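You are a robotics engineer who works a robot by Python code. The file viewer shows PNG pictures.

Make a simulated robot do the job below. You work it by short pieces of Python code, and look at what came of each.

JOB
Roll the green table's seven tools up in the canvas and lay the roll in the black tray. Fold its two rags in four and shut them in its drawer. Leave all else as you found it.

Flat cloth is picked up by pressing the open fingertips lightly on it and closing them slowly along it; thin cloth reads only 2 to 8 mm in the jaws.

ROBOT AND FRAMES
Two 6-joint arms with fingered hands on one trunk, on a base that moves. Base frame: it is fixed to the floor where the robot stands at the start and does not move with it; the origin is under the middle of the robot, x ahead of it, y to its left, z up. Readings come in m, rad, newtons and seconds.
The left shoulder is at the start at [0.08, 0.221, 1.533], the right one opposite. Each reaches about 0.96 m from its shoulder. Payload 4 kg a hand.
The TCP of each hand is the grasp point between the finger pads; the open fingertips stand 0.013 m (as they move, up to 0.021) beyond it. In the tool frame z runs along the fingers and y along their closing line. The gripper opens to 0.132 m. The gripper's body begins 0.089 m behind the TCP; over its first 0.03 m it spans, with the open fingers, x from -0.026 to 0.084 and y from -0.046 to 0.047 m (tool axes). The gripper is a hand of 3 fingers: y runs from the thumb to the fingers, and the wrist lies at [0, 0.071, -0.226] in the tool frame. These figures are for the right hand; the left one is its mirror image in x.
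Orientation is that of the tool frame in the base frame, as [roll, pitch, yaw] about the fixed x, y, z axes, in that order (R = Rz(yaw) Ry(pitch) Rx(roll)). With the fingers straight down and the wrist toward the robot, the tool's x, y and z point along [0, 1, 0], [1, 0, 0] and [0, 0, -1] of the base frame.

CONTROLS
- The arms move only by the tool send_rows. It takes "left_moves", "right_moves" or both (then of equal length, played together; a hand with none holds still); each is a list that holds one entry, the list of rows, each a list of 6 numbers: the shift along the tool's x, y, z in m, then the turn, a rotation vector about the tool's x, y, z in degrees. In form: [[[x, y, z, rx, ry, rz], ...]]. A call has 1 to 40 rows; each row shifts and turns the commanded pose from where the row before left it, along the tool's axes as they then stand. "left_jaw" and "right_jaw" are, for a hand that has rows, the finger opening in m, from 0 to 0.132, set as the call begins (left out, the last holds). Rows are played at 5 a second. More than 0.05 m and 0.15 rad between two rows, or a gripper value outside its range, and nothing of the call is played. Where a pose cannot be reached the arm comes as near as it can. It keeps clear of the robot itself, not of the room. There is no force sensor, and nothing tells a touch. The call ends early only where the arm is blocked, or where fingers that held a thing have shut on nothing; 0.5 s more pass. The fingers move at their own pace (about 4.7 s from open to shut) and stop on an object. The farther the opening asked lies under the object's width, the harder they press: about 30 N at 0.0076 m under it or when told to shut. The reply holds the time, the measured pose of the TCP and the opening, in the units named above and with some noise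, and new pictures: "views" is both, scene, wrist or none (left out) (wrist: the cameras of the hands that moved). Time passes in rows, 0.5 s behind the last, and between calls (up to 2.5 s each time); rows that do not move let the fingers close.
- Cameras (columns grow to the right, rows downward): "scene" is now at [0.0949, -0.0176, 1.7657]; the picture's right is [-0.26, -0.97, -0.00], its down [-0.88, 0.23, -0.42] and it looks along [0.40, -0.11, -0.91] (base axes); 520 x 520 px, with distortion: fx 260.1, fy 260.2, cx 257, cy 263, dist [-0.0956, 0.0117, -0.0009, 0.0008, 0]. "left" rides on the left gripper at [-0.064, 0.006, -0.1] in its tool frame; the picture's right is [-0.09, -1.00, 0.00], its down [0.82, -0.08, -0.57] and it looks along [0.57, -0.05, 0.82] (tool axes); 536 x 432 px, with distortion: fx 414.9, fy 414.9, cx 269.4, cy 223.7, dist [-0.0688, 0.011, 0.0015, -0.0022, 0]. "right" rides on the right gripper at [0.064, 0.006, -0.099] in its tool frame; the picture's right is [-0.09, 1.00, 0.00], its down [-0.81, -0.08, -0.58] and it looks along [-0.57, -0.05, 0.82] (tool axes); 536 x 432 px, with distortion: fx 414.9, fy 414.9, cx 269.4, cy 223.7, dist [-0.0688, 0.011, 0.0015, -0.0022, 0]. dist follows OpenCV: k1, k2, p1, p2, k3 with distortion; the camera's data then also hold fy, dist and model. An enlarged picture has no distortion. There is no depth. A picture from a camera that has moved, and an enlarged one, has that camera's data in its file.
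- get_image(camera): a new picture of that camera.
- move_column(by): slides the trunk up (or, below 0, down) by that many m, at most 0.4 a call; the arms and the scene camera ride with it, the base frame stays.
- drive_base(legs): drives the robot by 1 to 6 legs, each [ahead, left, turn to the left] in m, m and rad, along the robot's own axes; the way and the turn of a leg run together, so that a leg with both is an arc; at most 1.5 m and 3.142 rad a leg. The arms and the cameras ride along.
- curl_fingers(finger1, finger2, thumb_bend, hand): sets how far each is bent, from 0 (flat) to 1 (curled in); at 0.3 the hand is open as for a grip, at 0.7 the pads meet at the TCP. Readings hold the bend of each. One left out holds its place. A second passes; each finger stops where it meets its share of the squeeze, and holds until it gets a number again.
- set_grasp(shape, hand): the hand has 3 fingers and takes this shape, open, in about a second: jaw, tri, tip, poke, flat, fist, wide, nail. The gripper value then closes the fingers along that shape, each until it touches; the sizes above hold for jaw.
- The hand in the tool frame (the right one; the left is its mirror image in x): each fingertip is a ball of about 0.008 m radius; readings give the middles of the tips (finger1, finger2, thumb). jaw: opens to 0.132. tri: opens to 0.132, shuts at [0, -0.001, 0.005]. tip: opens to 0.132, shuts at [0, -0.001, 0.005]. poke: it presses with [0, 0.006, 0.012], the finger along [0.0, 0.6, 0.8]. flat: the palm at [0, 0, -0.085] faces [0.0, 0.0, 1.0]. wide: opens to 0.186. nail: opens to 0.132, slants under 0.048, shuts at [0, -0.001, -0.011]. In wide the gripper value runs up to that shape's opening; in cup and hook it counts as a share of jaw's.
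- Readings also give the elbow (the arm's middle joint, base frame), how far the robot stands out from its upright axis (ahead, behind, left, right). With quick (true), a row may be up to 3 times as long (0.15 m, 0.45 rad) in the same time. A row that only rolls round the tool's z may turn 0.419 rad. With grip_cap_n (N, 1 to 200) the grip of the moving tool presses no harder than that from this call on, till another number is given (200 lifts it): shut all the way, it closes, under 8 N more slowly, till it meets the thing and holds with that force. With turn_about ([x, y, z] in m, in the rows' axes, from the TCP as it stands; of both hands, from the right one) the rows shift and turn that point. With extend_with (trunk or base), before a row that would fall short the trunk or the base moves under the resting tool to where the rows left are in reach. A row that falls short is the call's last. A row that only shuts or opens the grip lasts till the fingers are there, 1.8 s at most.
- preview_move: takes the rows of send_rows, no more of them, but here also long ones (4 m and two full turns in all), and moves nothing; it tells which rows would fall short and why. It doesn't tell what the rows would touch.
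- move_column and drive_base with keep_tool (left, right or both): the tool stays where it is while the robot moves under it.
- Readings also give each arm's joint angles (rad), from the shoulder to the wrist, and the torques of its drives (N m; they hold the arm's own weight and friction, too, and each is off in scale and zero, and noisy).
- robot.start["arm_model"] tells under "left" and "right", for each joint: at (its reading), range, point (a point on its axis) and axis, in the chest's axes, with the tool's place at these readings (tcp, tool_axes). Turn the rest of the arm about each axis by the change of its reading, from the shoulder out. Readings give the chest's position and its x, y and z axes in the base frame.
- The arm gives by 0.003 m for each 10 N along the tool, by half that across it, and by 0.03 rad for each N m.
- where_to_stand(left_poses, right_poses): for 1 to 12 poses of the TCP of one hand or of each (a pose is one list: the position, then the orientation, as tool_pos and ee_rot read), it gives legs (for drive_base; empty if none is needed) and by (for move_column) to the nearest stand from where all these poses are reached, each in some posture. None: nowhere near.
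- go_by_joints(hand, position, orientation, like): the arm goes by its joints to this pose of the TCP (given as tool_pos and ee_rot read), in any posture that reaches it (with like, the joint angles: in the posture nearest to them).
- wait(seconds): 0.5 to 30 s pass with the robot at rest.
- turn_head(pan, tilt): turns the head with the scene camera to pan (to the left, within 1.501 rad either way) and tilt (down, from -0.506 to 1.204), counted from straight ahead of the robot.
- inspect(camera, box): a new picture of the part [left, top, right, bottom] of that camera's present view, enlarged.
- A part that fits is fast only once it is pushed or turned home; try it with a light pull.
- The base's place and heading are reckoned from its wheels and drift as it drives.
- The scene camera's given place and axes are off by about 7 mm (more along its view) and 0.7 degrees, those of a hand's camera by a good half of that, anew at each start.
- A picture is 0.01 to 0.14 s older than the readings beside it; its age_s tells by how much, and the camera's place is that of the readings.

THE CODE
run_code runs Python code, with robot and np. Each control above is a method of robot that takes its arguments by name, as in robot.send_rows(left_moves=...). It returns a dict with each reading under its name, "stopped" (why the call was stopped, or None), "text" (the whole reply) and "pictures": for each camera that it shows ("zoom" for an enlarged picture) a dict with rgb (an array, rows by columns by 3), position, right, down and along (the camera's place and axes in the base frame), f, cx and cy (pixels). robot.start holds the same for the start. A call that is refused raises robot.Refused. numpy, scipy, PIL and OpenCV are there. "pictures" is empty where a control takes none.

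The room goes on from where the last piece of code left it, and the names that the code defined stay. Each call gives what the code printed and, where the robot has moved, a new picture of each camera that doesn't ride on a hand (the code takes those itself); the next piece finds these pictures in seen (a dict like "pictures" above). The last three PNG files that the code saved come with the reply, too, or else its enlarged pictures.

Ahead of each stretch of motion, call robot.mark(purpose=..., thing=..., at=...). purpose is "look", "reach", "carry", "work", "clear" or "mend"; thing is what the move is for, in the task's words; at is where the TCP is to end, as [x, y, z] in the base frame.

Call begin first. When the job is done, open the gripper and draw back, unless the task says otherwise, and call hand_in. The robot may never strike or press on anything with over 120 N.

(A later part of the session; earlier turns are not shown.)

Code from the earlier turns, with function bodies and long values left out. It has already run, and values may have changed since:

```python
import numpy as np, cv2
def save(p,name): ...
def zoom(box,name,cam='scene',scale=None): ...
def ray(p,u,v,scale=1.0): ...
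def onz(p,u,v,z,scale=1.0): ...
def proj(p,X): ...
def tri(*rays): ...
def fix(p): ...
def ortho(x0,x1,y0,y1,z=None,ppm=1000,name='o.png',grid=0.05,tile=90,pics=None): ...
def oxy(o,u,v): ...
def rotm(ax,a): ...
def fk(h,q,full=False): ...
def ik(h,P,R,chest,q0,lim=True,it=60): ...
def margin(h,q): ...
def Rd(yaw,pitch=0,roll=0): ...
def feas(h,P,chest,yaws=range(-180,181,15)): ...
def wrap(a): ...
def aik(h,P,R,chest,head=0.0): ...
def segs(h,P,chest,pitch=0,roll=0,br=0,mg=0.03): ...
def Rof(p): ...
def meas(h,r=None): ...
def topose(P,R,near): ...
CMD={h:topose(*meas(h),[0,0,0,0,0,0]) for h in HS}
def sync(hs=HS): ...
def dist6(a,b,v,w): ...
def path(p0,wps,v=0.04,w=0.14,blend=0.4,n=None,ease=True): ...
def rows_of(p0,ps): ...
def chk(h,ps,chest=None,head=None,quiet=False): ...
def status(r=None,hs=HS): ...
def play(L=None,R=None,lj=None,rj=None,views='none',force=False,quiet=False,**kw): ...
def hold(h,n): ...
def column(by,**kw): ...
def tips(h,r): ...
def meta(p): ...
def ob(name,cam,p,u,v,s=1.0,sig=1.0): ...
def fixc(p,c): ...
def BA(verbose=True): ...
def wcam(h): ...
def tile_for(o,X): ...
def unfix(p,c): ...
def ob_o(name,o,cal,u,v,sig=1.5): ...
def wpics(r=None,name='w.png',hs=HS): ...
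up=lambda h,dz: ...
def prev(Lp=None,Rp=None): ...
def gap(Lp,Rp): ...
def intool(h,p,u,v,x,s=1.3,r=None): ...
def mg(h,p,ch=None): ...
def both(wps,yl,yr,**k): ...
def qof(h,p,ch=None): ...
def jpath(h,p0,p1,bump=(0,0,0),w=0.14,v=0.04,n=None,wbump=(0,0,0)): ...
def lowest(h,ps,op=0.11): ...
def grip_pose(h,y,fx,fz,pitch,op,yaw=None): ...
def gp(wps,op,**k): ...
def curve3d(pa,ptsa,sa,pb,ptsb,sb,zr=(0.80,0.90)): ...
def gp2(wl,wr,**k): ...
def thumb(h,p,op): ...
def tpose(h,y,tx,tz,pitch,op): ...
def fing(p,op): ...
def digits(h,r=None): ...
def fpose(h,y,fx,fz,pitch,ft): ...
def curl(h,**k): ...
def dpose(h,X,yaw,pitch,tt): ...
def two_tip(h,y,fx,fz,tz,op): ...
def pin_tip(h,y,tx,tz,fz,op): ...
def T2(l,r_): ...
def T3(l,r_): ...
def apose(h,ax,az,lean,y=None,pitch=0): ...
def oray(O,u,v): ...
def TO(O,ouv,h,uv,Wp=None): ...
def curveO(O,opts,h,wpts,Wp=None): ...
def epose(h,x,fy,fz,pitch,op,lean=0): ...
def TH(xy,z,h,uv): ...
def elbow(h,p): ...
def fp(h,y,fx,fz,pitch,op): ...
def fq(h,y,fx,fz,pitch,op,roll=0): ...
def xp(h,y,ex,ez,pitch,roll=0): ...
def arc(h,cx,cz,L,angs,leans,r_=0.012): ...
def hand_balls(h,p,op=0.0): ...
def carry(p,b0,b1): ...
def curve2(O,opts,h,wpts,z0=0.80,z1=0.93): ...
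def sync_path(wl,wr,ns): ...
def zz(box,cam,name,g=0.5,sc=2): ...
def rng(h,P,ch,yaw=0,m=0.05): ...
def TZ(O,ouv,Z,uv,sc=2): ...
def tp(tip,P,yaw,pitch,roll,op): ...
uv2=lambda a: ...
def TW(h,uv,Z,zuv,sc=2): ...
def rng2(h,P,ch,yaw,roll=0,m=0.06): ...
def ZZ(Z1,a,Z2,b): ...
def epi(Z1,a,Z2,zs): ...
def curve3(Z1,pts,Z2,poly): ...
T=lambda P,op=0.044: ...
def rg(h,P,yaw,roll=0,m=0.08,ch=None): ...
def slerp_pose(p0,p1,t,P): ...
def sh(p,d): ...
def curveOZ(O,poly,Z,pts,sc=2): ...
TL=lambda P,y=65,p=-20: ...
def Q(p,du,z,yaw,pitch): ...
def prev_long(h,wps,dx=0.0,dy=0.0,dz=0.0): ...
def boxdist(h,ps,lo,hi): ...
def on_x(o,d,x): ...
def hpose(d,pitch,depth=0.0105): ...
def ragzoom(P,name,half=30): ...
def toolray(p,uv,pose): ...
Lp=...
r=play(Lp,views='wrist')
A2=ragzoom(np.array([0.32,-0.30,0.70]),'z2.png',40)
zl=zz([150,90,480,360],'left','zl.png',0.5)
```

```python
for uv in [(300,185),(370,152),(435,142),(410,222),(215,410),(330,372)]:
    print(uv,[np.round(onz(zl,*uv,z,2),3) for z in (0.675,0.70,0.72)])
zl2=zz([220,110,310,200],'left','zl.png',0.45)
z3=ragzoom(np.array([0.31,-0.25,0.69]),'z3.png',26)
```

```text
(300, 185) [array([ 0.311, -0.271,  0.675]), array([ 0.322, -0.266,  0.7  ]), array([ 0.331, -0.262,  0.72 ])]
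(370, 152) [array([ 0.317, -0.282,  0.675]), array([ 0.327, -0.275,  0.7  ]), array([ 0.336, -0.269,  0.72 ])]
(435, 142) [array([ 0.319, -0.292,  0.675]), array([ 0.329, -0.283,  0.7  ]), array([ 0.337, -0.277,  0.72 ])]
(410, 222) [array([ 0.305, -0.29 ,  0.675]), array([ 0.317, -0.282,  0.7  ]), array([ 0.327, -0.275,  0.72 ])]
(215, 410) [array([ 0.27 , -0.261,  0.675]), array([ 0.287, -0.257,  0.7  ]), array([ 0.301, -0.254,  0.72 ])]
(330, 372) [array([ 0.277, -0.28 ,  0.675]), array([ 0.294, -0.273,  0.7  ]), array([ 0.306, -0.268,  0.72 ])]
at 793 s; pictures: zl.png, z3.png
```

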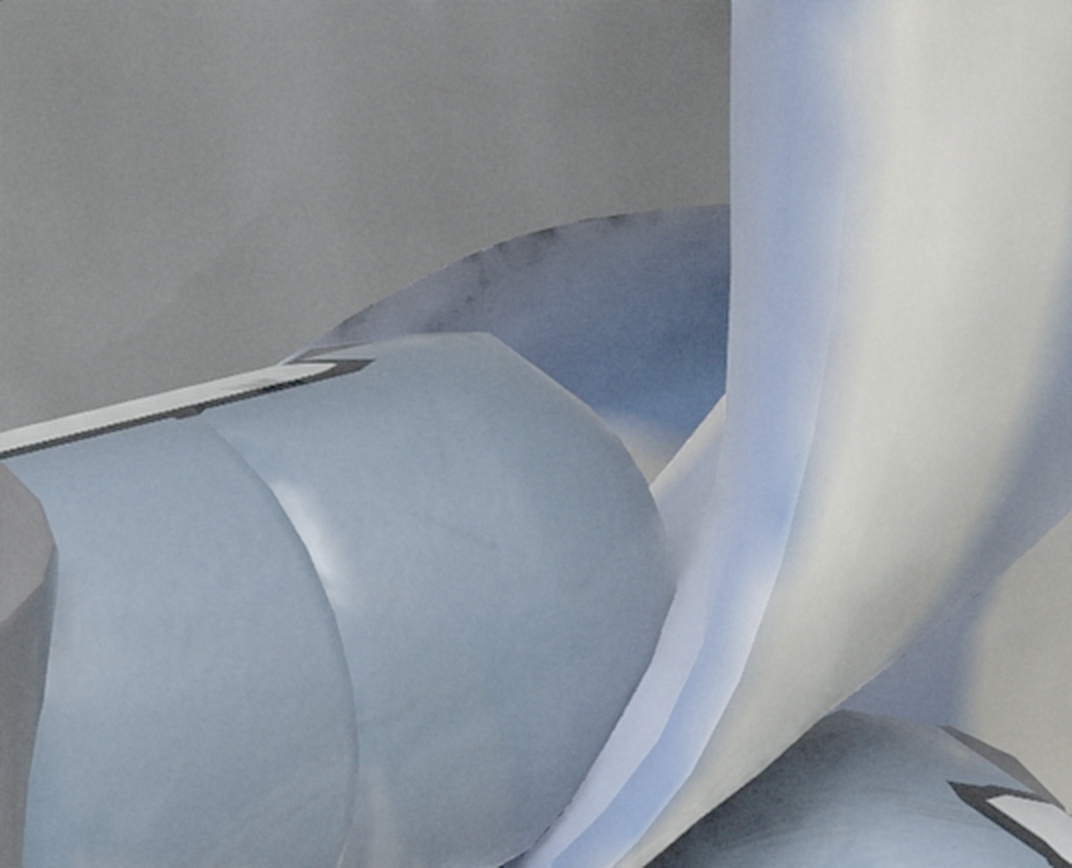

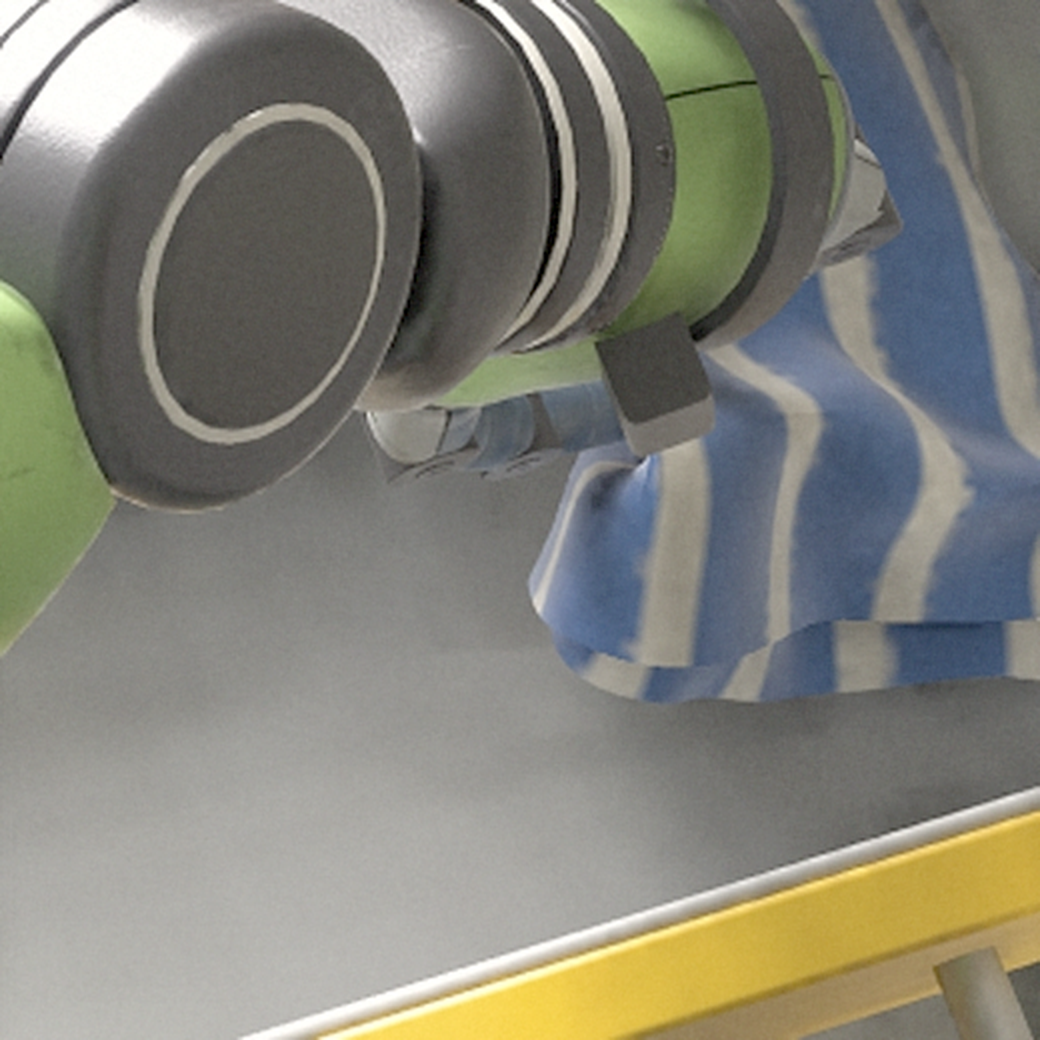

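```python
robot.mark(purpose='carry',thing='blue rag',at=[0.326,-0.087,0.69])
Lp=path(CMD['left'],[(0.326,-0.225,0.772,92,13,0,0.012),(0.326,-0.155,0.765,92,13,0,0.014)],blend=0.3)
assert gap(Lp,[CMD['right']])>0.015 and prev(Lp)
r=play(Lp,views='wrist')
if r['stopped']: sync(('left',))
A2=ragzoom(np.array([0.32,-0.20,0.70]),'z2.png',40)
W=wpics(hs=('left',))
```

```text
hands gap min 0.080 at row 0
  left: pos [ 0.3255 -0.1548  0.7641] err mm [-0.5  0.2 -0.9] deg [ 0.  -0.1  0.1] width 0.0031 bend [0.71, 0.71, 0.68]
  t 795.7 stopped None chest [0.0352, -0.0026, 1.4215]
at 796 s; pictures: scene, z2.png, w.png
```

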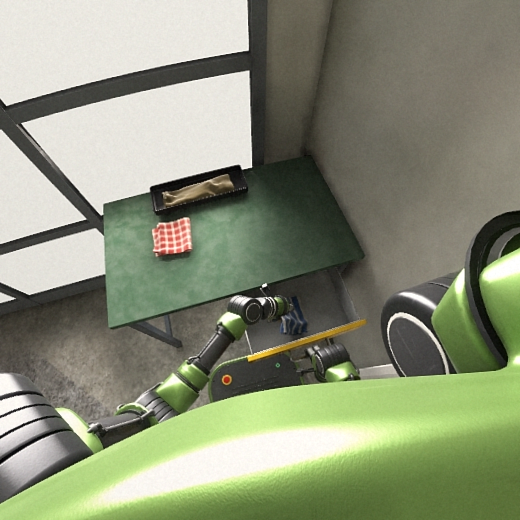

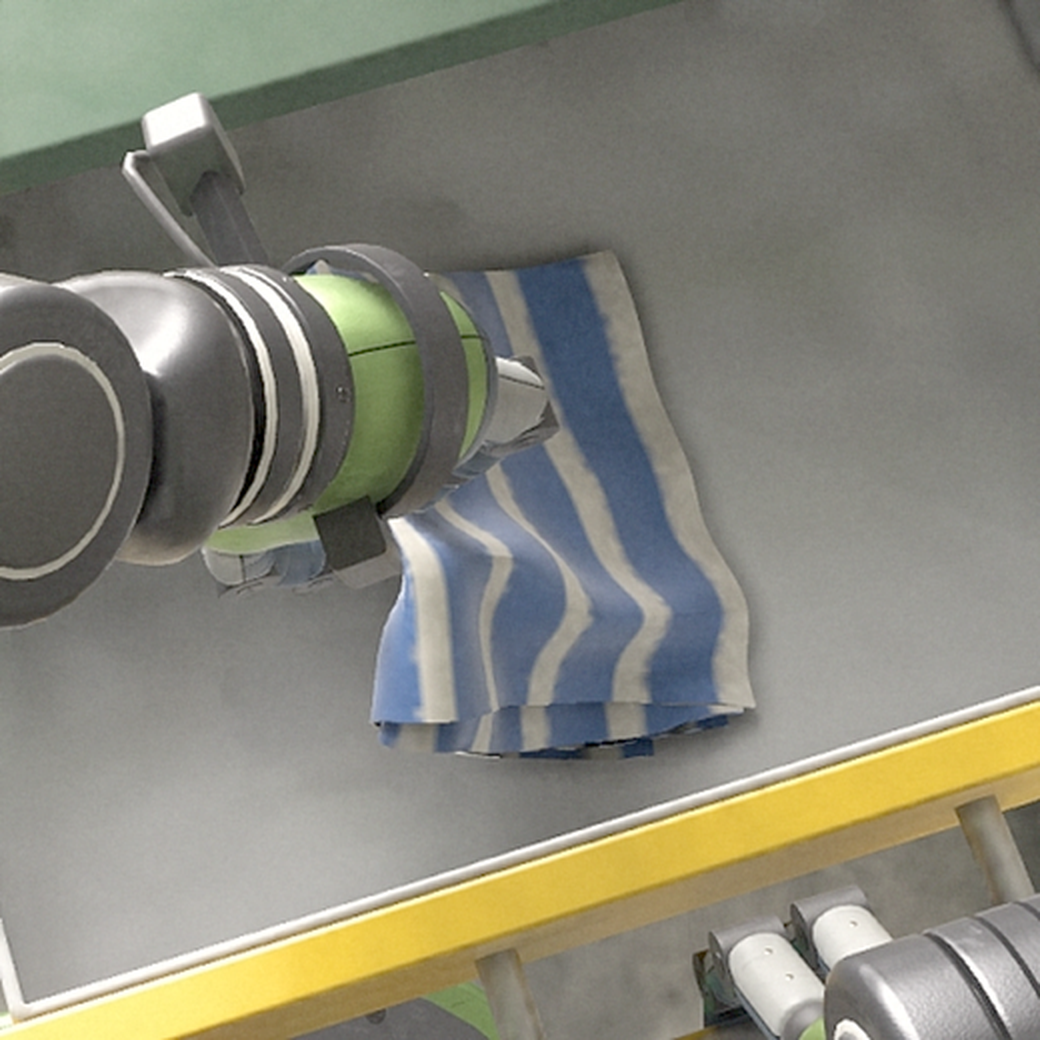

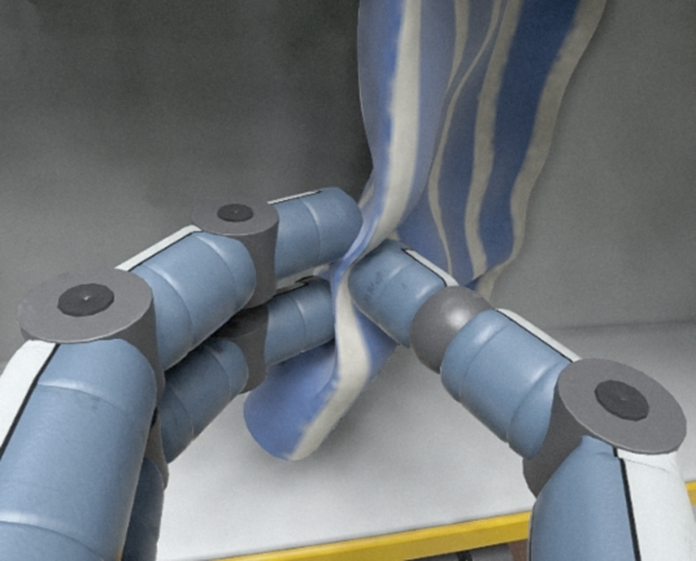

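```python
def fdist(h,ps,op,lo,hi):
    sx=-1 if h=='left' else 1; k=op/0.033
    B=[[s*0.012,y,z,r_] for s in (-1,1) for y,z,r_ in ((0.008+op/2,0.005,0.008),(0.020+0.014*k,-0.014,0.010),(0.033+0.008*k,-0.041,0.011),(0.035,-0.08,0.012))]
    B+=[[0,-y,z,r_] for y,z,r_ in ((0.009+op/2,0.005,0.008),(0.022+0.014*k,-0.014,0.010),(0.035+0.008*k,-0.041,0.012),(0.035,-0.08,0.012))]
    B+=[[0,0,-.125,.047],[sx*.07,.006,-.11,.022],[0,.03,-.175,.045],[0,.071,-.226,.065]]
    B=np.array(B); A=np.array([B[:,:3]@Rof(p).T+p[:3] for p in ps])
    d=np.linalg.norm(A-np.clip(A,lo,hi),axis=2)-B[:,3]
    return round(float(d.min()),4),int(d.min(0).argmin())
LW=([0.20,-0.024,0.66],[0.45,-0.018,0.768]); TB=([0.432,-0.52,0.765],[0.99,0.44,0.801]); RW=([0.20,-0.42,0.66],[0.45,-0.414,0.768])
Lp=path(CMD['left'],[(0.326,-0.122,0.746,92,12,0,0.012),(0.326,-0.097,0.714,92,10,0,0.012),(0.326,-0.089,0.696,92,9,0,0.008)],blend=0.3)
print(fdist('left',Lp,0.0,*LW),fdist('left',Lp[-1:],0.03,*LW),fdist('left',Lp,0.0,*TB))
assert gap(Lp,[CMD['right']])>0.015 and prev(Lp)
r=play(Lp,views='wrist')
if r['stopped']: sync(('left',))
A2=ragzoom(np.array([0.32,-0.15,0.69]),'z2.png',40)
W=wpics(hs=('left',))
```

```text
(0.0056, 3) (0.0056, 3) (0.0149, 13)
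  hands gap min 0.110 at row 0
  left: pos [ 0.3256 -0.0891  0.6952] err mm [-0.4 -0.1 -0.8] deg [-0.3 -0.1  0.1] width 0.0031 bend [0.71, 0.71, 0.68]
  t 798.4 stopped None chest [0.035, -0.0023, 1.4215]
at 798 s; pictures: scene, z2.png, w.png
```

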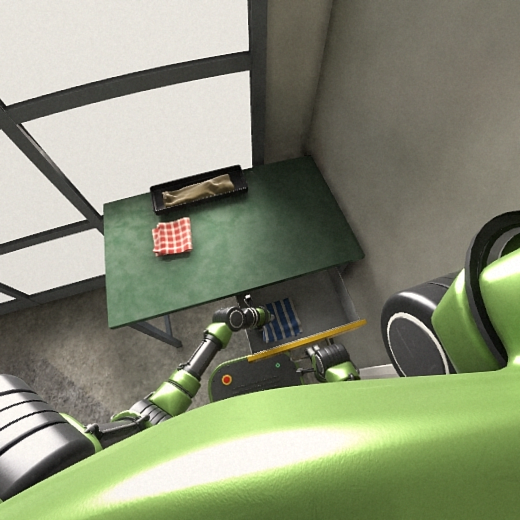

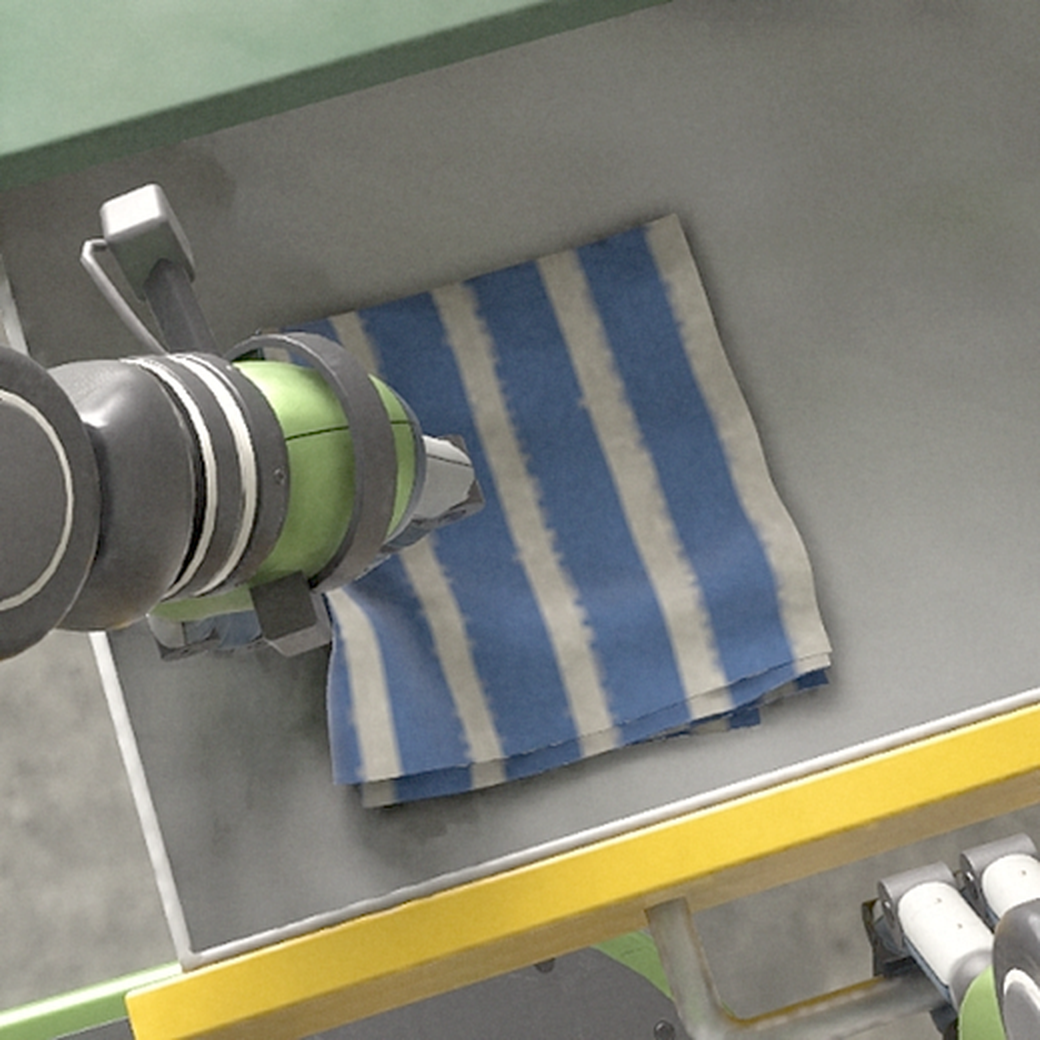

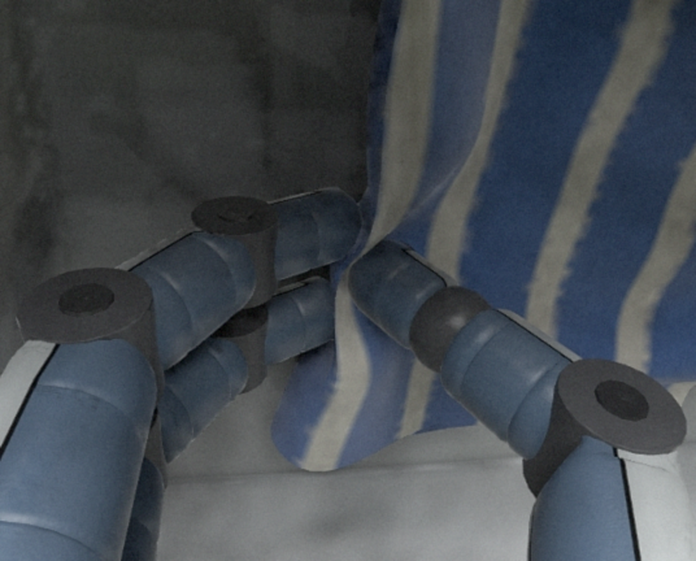

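```python
robot.mark(purpose='clear',thing='blue rag',at=[0.33,-0.085,0.87])
p1=np.array((0.326,-0.086,0.696,92,6,0))
Lp=[CMD['left']+(p1-CMD['left'])*t for t in (0.3,0.6,1,1)]
print(fdist('left',Lp,0.024,*LW))
r=play(Lp,lj=0.024)
if r['stopped']: sync(('left',))
Lp=path(CMD['left'],[(0.326,-0.088,0.73,92,5,0,0.012),(0.335,-0.075,0.88,91,0,0,0.035),(0.45,0.02,0.92,90,0,0,0.04)],blend=0.35)
print(fdist('left',Lp,0.024,*LW),fdist('left',Lp,0.024,*TB))
assert gap(Lp,[CMD['right']])>0.015 and prev(Lp)
r=play(Lp,views='wrist')
if r['stopped']: sync(('left',))
o=ortho(0.21,0.46,-0.44,0.0,z=0.678,ppm=2200,tile=70,name='o2.png')
o=ortho(0.58,0.86,0.03,0.31,ppm=3200,tile=50)
```

```text
(0.0059, 3)
  left: pos [ 0.3262 -0.0862  0.6944] err mm [ 0.2 -0.2 -1.6] deg [-0.1  0.1  0.1] width 0.0248 bend [0.63, 0.62, 0.62]
  t 800.3 stopped None chest [0.0351, -0.0023, 1.4215]
(0.0082, 2) (0.0158, 13)
  hands gap min 0.137 at row 2
  left: pos [0.4504 0.0199 0.918 ] err mm [ 0.4 -0.1 -2. ] deg [-0.4 -0.   0.1] width 0.0248 bend [0.63, 0.63, 0.62]
  t 803.2 stopped None chest [0.0354, -0.0022, 1.4215]
at 803 s; pictures: scene, o2.png, o.png
```

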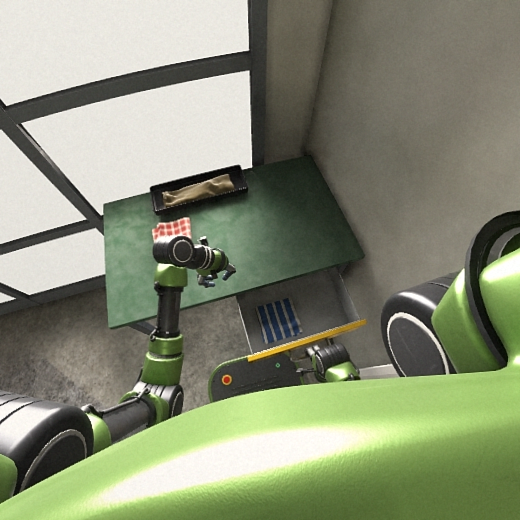

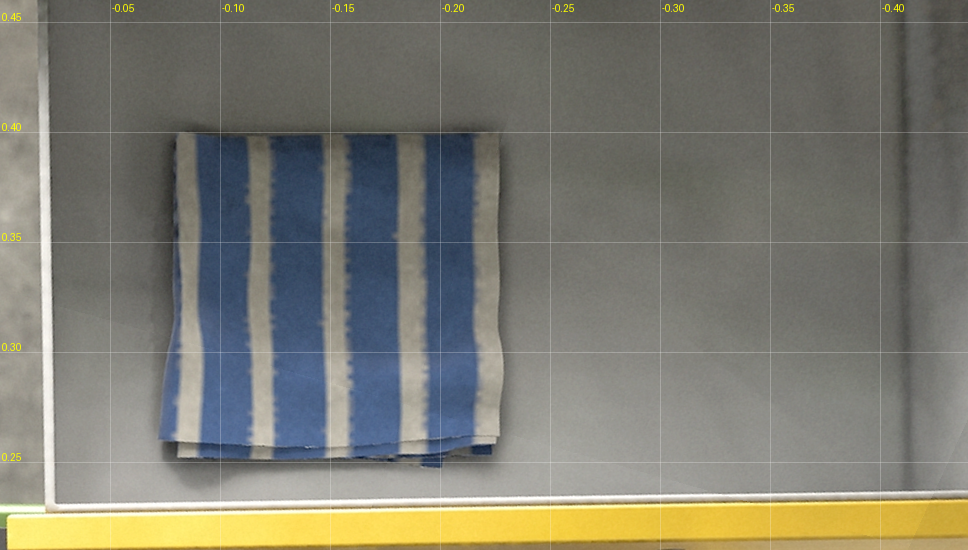

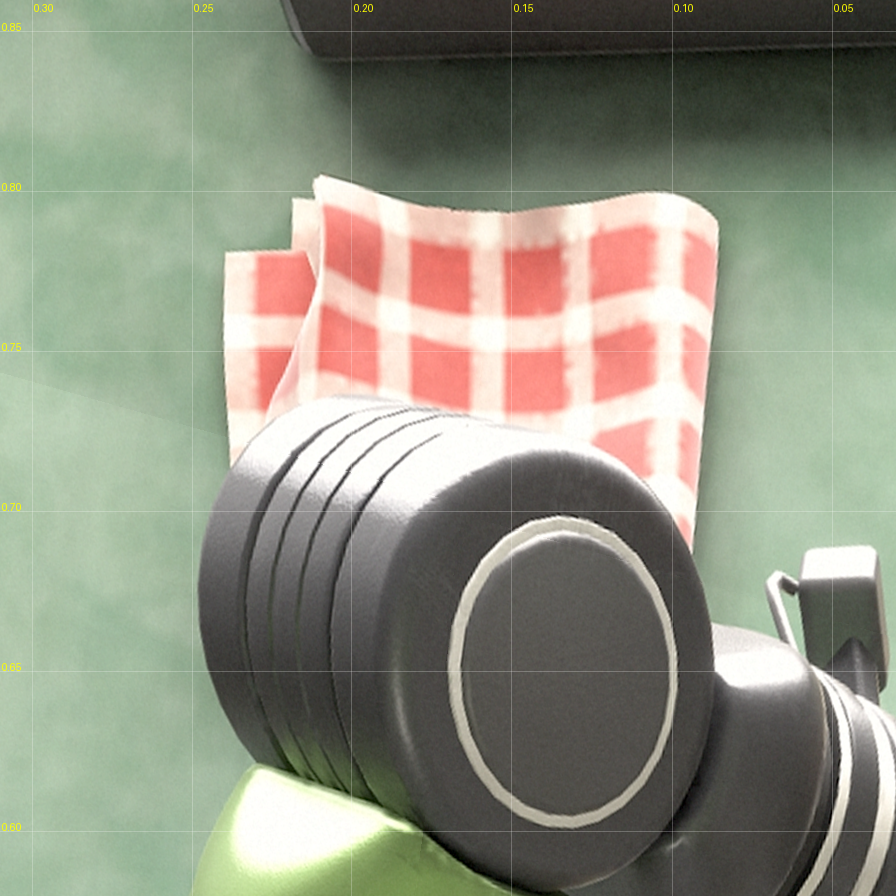

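```python
robot.mark(purpose='reach',thing='red rag',at=[0.712,0.104,0.8135])
print([(ro,mg('left',(0.712,0.104,0.8135,85,-6.5,ro))) for ro in (0,-3,-6)])
Lp=path(CMD['left'],[(0.68,0.10,0.895,86,-5,0,0.04),(0.712,0.104,0.856,85,-6.5,0,0.02)])
print(prev_long('left',[Lp[-1],(0.712,0.104,0.8135,85,-6.5,0)]))
assert prev(Lp)
r=play(Lp,lj=0.03,views='wrist')
W=wpics(r,hs=('left',))
o=ortho(0.58,0.86,0.03,0.31,ppm=3200,tile=50)
```

```text
[(0, 0.47), (-3, 0.62), (-6, 0.68)]
every row is in reach
left fingertips at the last pose, as now bent (base frame): [[0.726, 0.123, 0.809], [0.702, 0.125, 0.809], [0.711, 0.084, 0.806]]
  left: pos [0.7124 0.1042 0.854 ] err mm [ 0.4  0.2 -2. ] deg [0.  0.1 0.1] width 0.0301 bend [0.61, 0.61, 0.61]
  t 806.5 stopped None chest [0.0368, -0.0021, 1.4215]
at 806 s; pictures: scene, w.png, o.png
```

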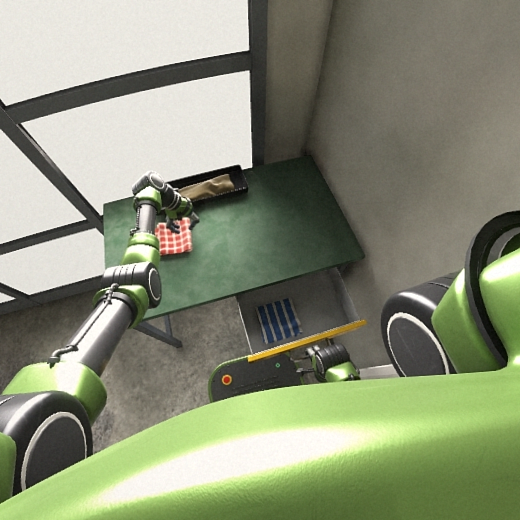

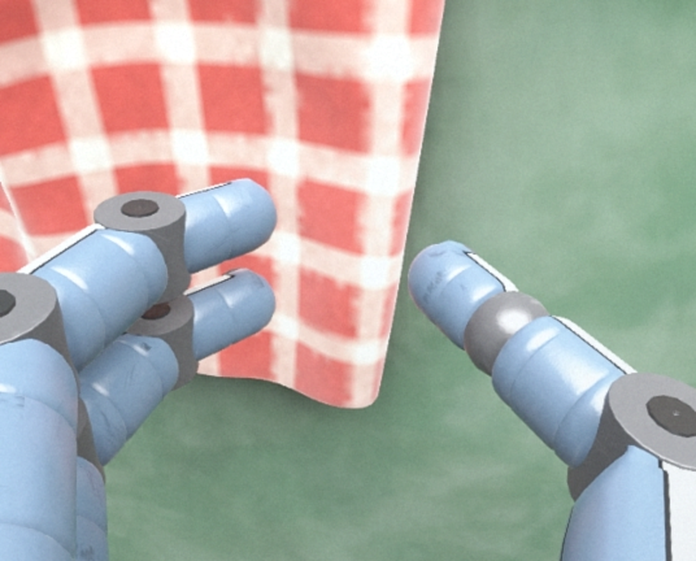

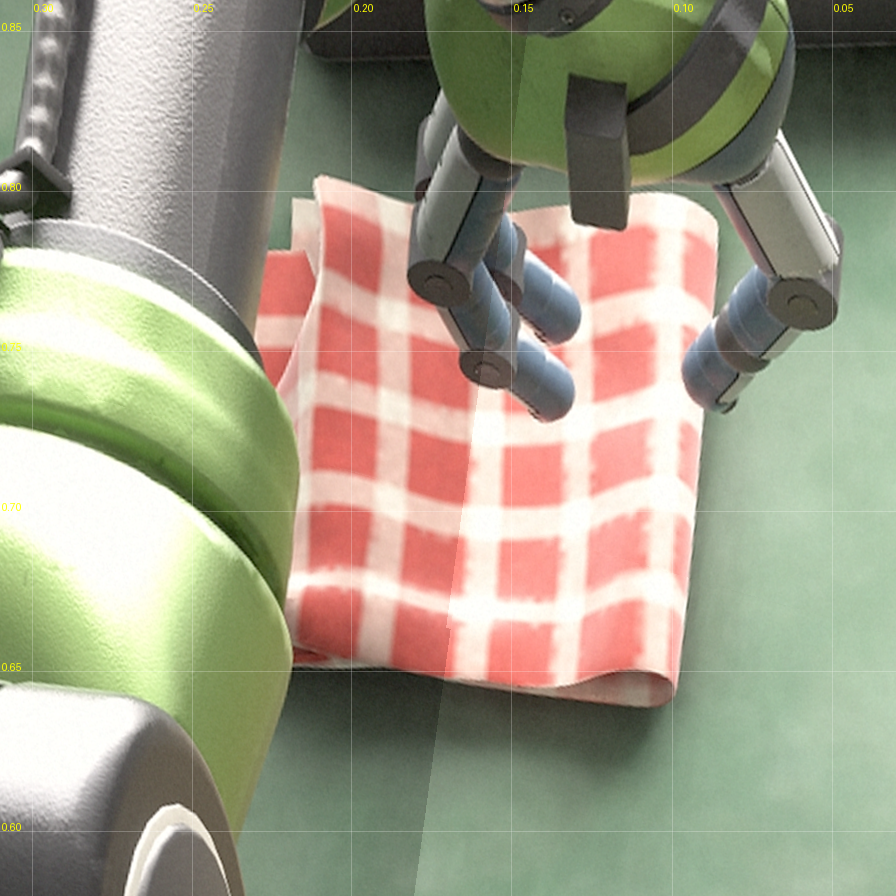

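```python
S=np.array([onz(W['left'],*uv,0.81,1.3) for uv in [(443,2),(428,130),(410,250),(378,398)]]); print(np.round(S,4))
ys=np.interp(0.712,S[::-1,0],S[::-1,1]); print('spine y',ys)
g=tp('thumb',(0.710,ys-0.0115,0.8075),85,-6.5,0,0.03); print(g)
Lp=path(CMD['left'],[tuple(sh(g,(0,-0.002,0.016)))+(0.012,),tuple(g)+(0.005,)],blend=0.2)
assert prev(Lp)
r=play(Lp,views='wrist')
print(tips('left',r))
W=wpics(r,hs=('left',))
```

```text
[[0.7644 0.0855 0.81  ]
 [0.7331 0.0865 0.81  ]
 [0.6957 0.0888 0.81  ]
 [0.631  0.0961 0.81  ]]
spine y 0.08780476432815974
[ 0.712   0.0996  0.8142 85.     -6.5     0.    ]
  left: pos [0.7125 0.0983 0.8164] err mm [ 0.5 -1.3  2.2] deg [-0.4  0.1  0. ] width 0.0307 bend [0.61, 0.61, 0.61]
  t 808.4 stopped None chest [0.0352, -0.0023, 1.4216]
[[0.7259 0.1201 0.8139]
 [0.7027 0.1225 0.8142]
 [0.7111 0.0756 0.8095]]
at 808 s; pictures: scene, w.png
```

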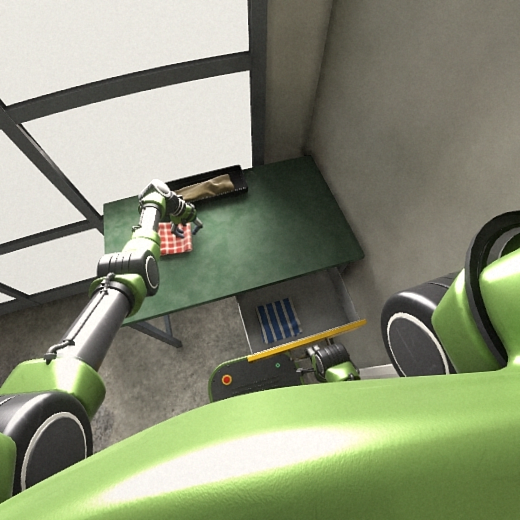

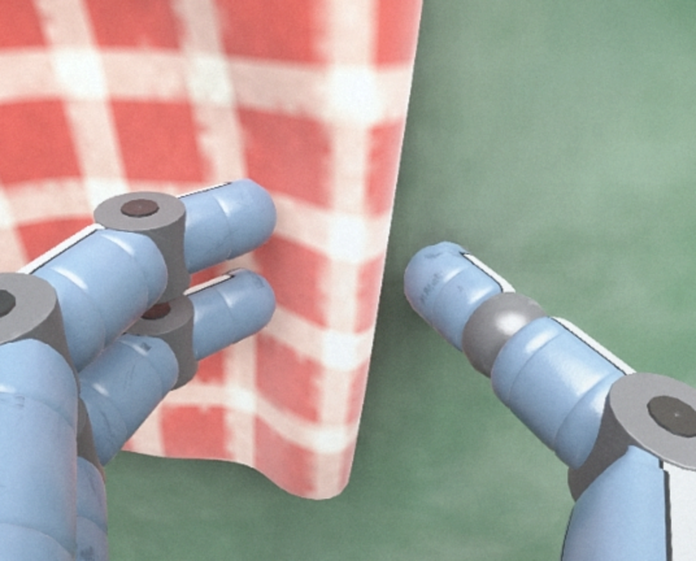

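```python
c=CMD['left'].copy(); c[4]=-5
r=play([c]*8,lj=0.0,grip_cap_n=8,views='wrist')
print(tips('left',r))
W=wpics(hs=('left',))
o=ortho(0.58,0.86,0.03,0.31,ppm=3200,tile=50)
```

```text
left: pos [0.7148 0.0988 0.8165] err mm [ 2.8 -0.8  2.3] deg [ 0.  -0.4 -0. ] width 0.0034 bend [0.71, 0.7, 0.68]
  t 810.5 stopped None chest [0.0357, -0.0023, 1.4216]
[[0.7271 0.1056 0.812 ]
 [0.7033 0.1087 0.8125]
 [0.7136 0.0888 0.8123]]
at 811 s; pictures: scene, w.png, o.png
```

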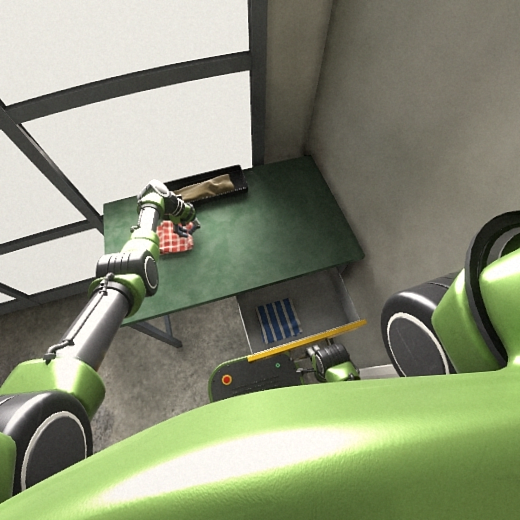

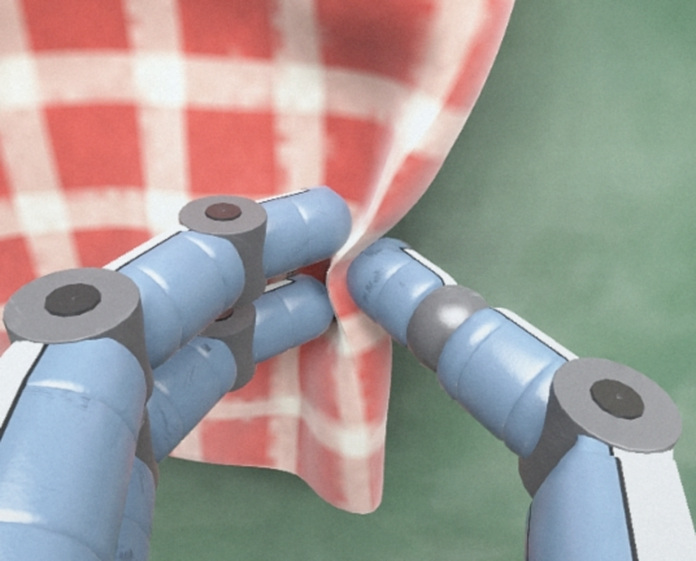

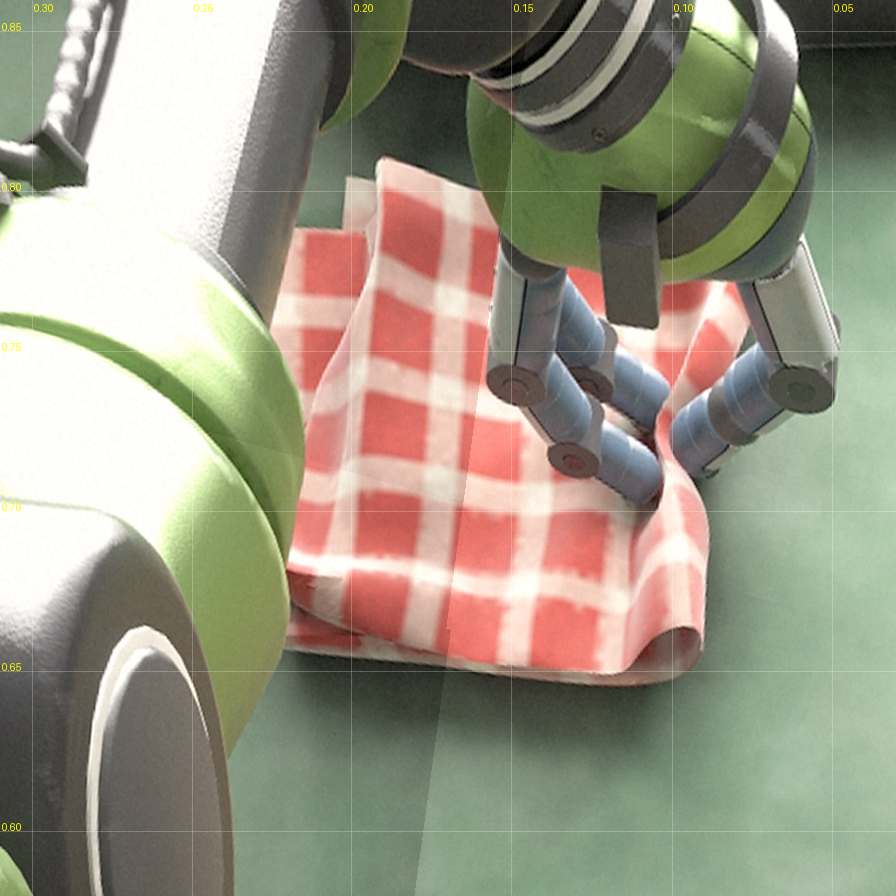

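```python
robot.mark(purpose='carry',thing='red rag',at=[0.326,-0.225,0.695])
Lp=path(CMD['left'],[(0.71,0.115,0.87,86,-2,0,0.012),(0.695,0.13,0.96,88,0,0,0.018),(0.63,0.09,0.995,90,0,0,0.025)],blend=0.35)
assert prev(Lp)
r=play(Lp+[Lp[-1]],lj=0.0,grip_cap_n=16,views='wrist')
if r['stopped']: sync(('left',))
A1=ragzoom(CMD['left'][:3]+[0,0,-0.07],'z1.png',36); PA=CMD['left'].copy()
W=wpics(hs=('left',))
```

```text
left: pos [0.63   0.0901 0.9937] err mm [ 0.   0.1 -1.3] deg [-0.3 -0.1  0. ] width 0.0028 bend [0.71, 0.71, 0.69]
  t 813.9 stopped None chest [0.0362, -0.002, 1.4215]
at 815 s; pictures: scene, z1.png, w.png
```

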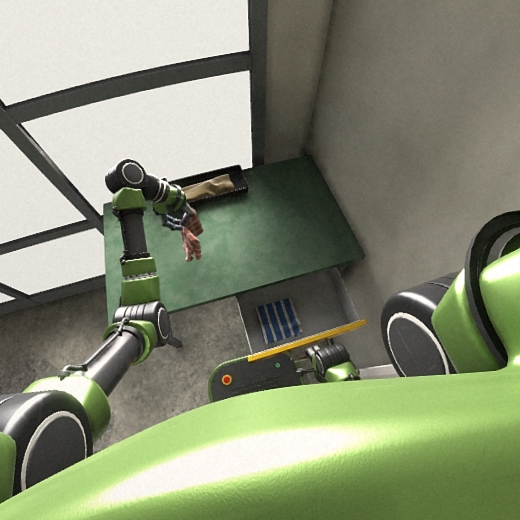

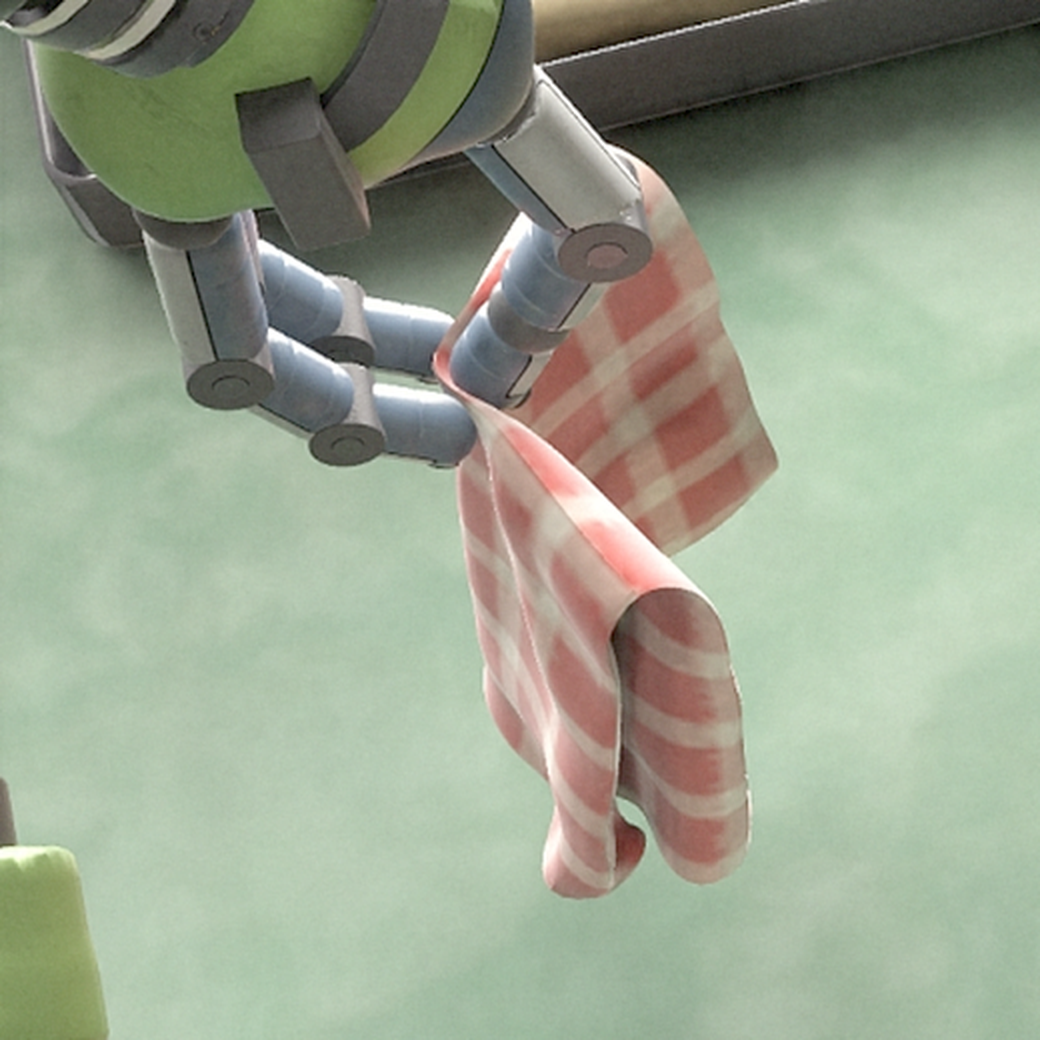

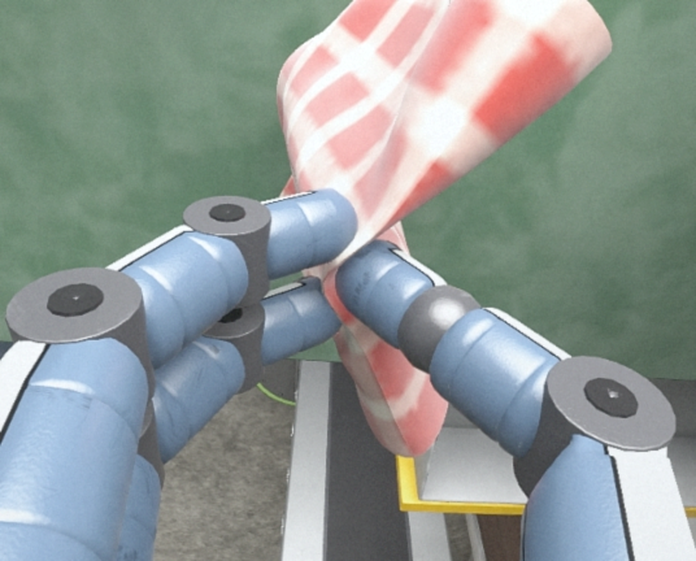

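```python
s=fix(robot.get_image(camera='scene')['pictures']['scene'])
u=proj(s,np.array([[0.575,0.08,0.87]]))[0]; print(u)
z3=zz([int(u[0])-15,int(u[1])-15,int(u[0])+15,int(u[1])+15],'scene','z3.png',0.7)
zl=zz([170,0,480,200],'left','zl.png',0.9)
```

```text
[195.9416 256.1625]
at 818 s; pictures: z3.png, zl.png
```

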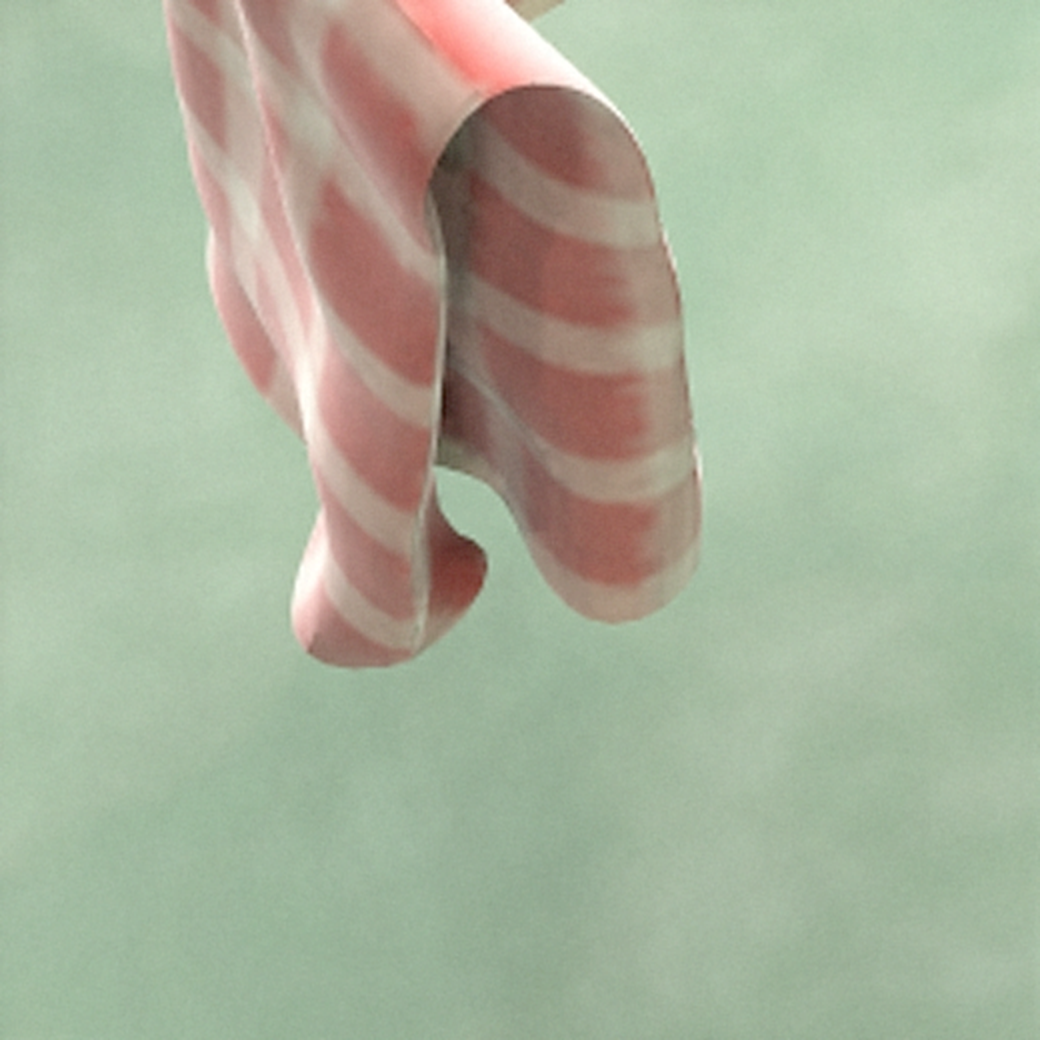

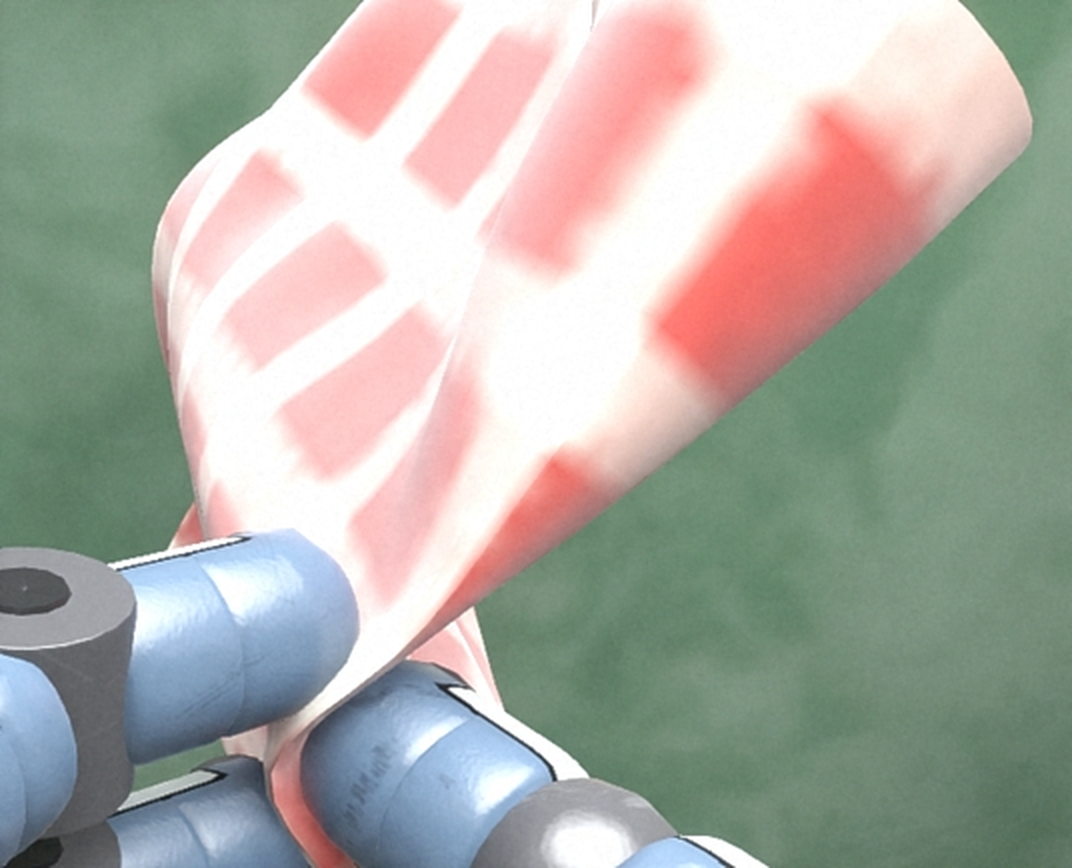

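```python
Lp=path(CMD['left'],[(0.42,-0.07,0.985,91,0,0,0.035),(0.33,-0.20,0.95,91,0,0,0.035),(0.326,-0.358,0.875,91,0,0,0.025)],blend=0.45)
A=np.array(Lp); print(np.round(A[:,:3],3))
ok=gap(Lp,[CMD['right']])>0.015 and prev(Lp); chk('left',Lp)
print(prev_long('left',[Lp[-1],(0.326,-0.395,0.84,91,0,0),(0.326,-0.39,0.825,91,0,0),(0.326,-0.27,0.765,91,13,0),(0.326,-0.205,0.70,91,20,0)]))
```

```text
[[ 0.616  0.079  0.994]
 [ 0.588  0.058  0.993]
 [ 0.561  0.037  0.992]
 [ 0.533  0.016  0.99 ]
 [ 0.505 -0.005  0.989]
 [ 0.478 -0.026  0.988]
 [ 0.451 -0.048  0.986]
 [ 0.426 -0.072  0.982]
 [ 0.403 -0.098  0.977]
 [ 0.382 -0.125  0.97 ]
 [ 0.363 -0.153  0.962]
 [ 0.348 -0.181  0.954]
 [ 0.338 -0.207  0.944]
 [ 0.332 -0.233  0.934]
 [ 0.329 -0.257  0.923]
 [ 0.328 -0.279  0.912]
 [ 0.327 -0.302  0.902]
 [ 0.327 -0.324  0.891]
 [ 0.326 -0.347  0.88 ]
 [ 0.326 -0.358  0.875]]
  hands gap min 0.105 at row 13
  chk left: 20 rows, min margin 0.15 at row 0 [ 0.616  0.079  0.994 90.066  0.     0.   ], max joint step 0.12
every row is in reach
left fingertips at the last pose, as now bent (base frame): [[0.338, -0.202, 0.694], [0.314, -0.201, 0.693], [0.326, -0.213, 0.7]]
at 820 s; pictures: scene
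```

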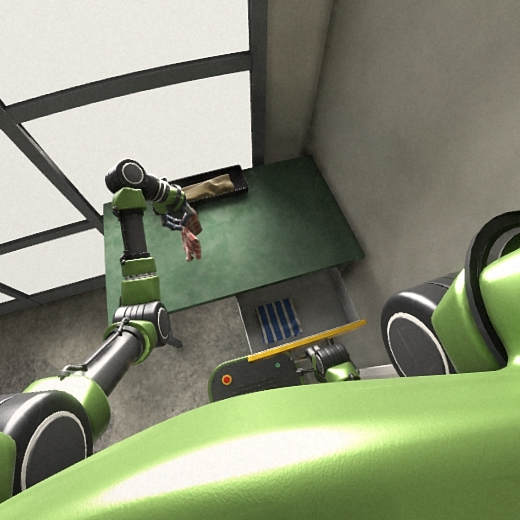

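```python
Lp=path(CMD['left'],[(0.42,-0.07,0.99,91,0,0,0.035),(0.326,-0.19,0.968,91,0,0,0.03),(0.326,-0.355,0.875,91,0,0,0.022)],blend=0.45)
assert gap(Lp,[CMD['right']])>0.015 and prev(Lp)
r=play(Lp+[Lp[-1]],views='wrist')
if r['stopped']: sync(('left',))
A2=ragzoom(CMD['left'][:3]+[0,0,-0.08],'z2.png',38); PB_=CMD['left'].copy()
W=wpics(hs=('left',))
```

```text
hands gap min 0.101 at row 14
  left: pos [ 0.3257 -0.3549  0.8747] err mm [-0.3  0.1 -0.3] deg [-0.1  0.1 -0.2] width 0.0028 bend [0.71, 0.71, 0.69]
  t 827.7 stopped None chest [0.0354, -0.0034, 1.4215]
at 828 s; pictures: scene, z2.png, w.png
```

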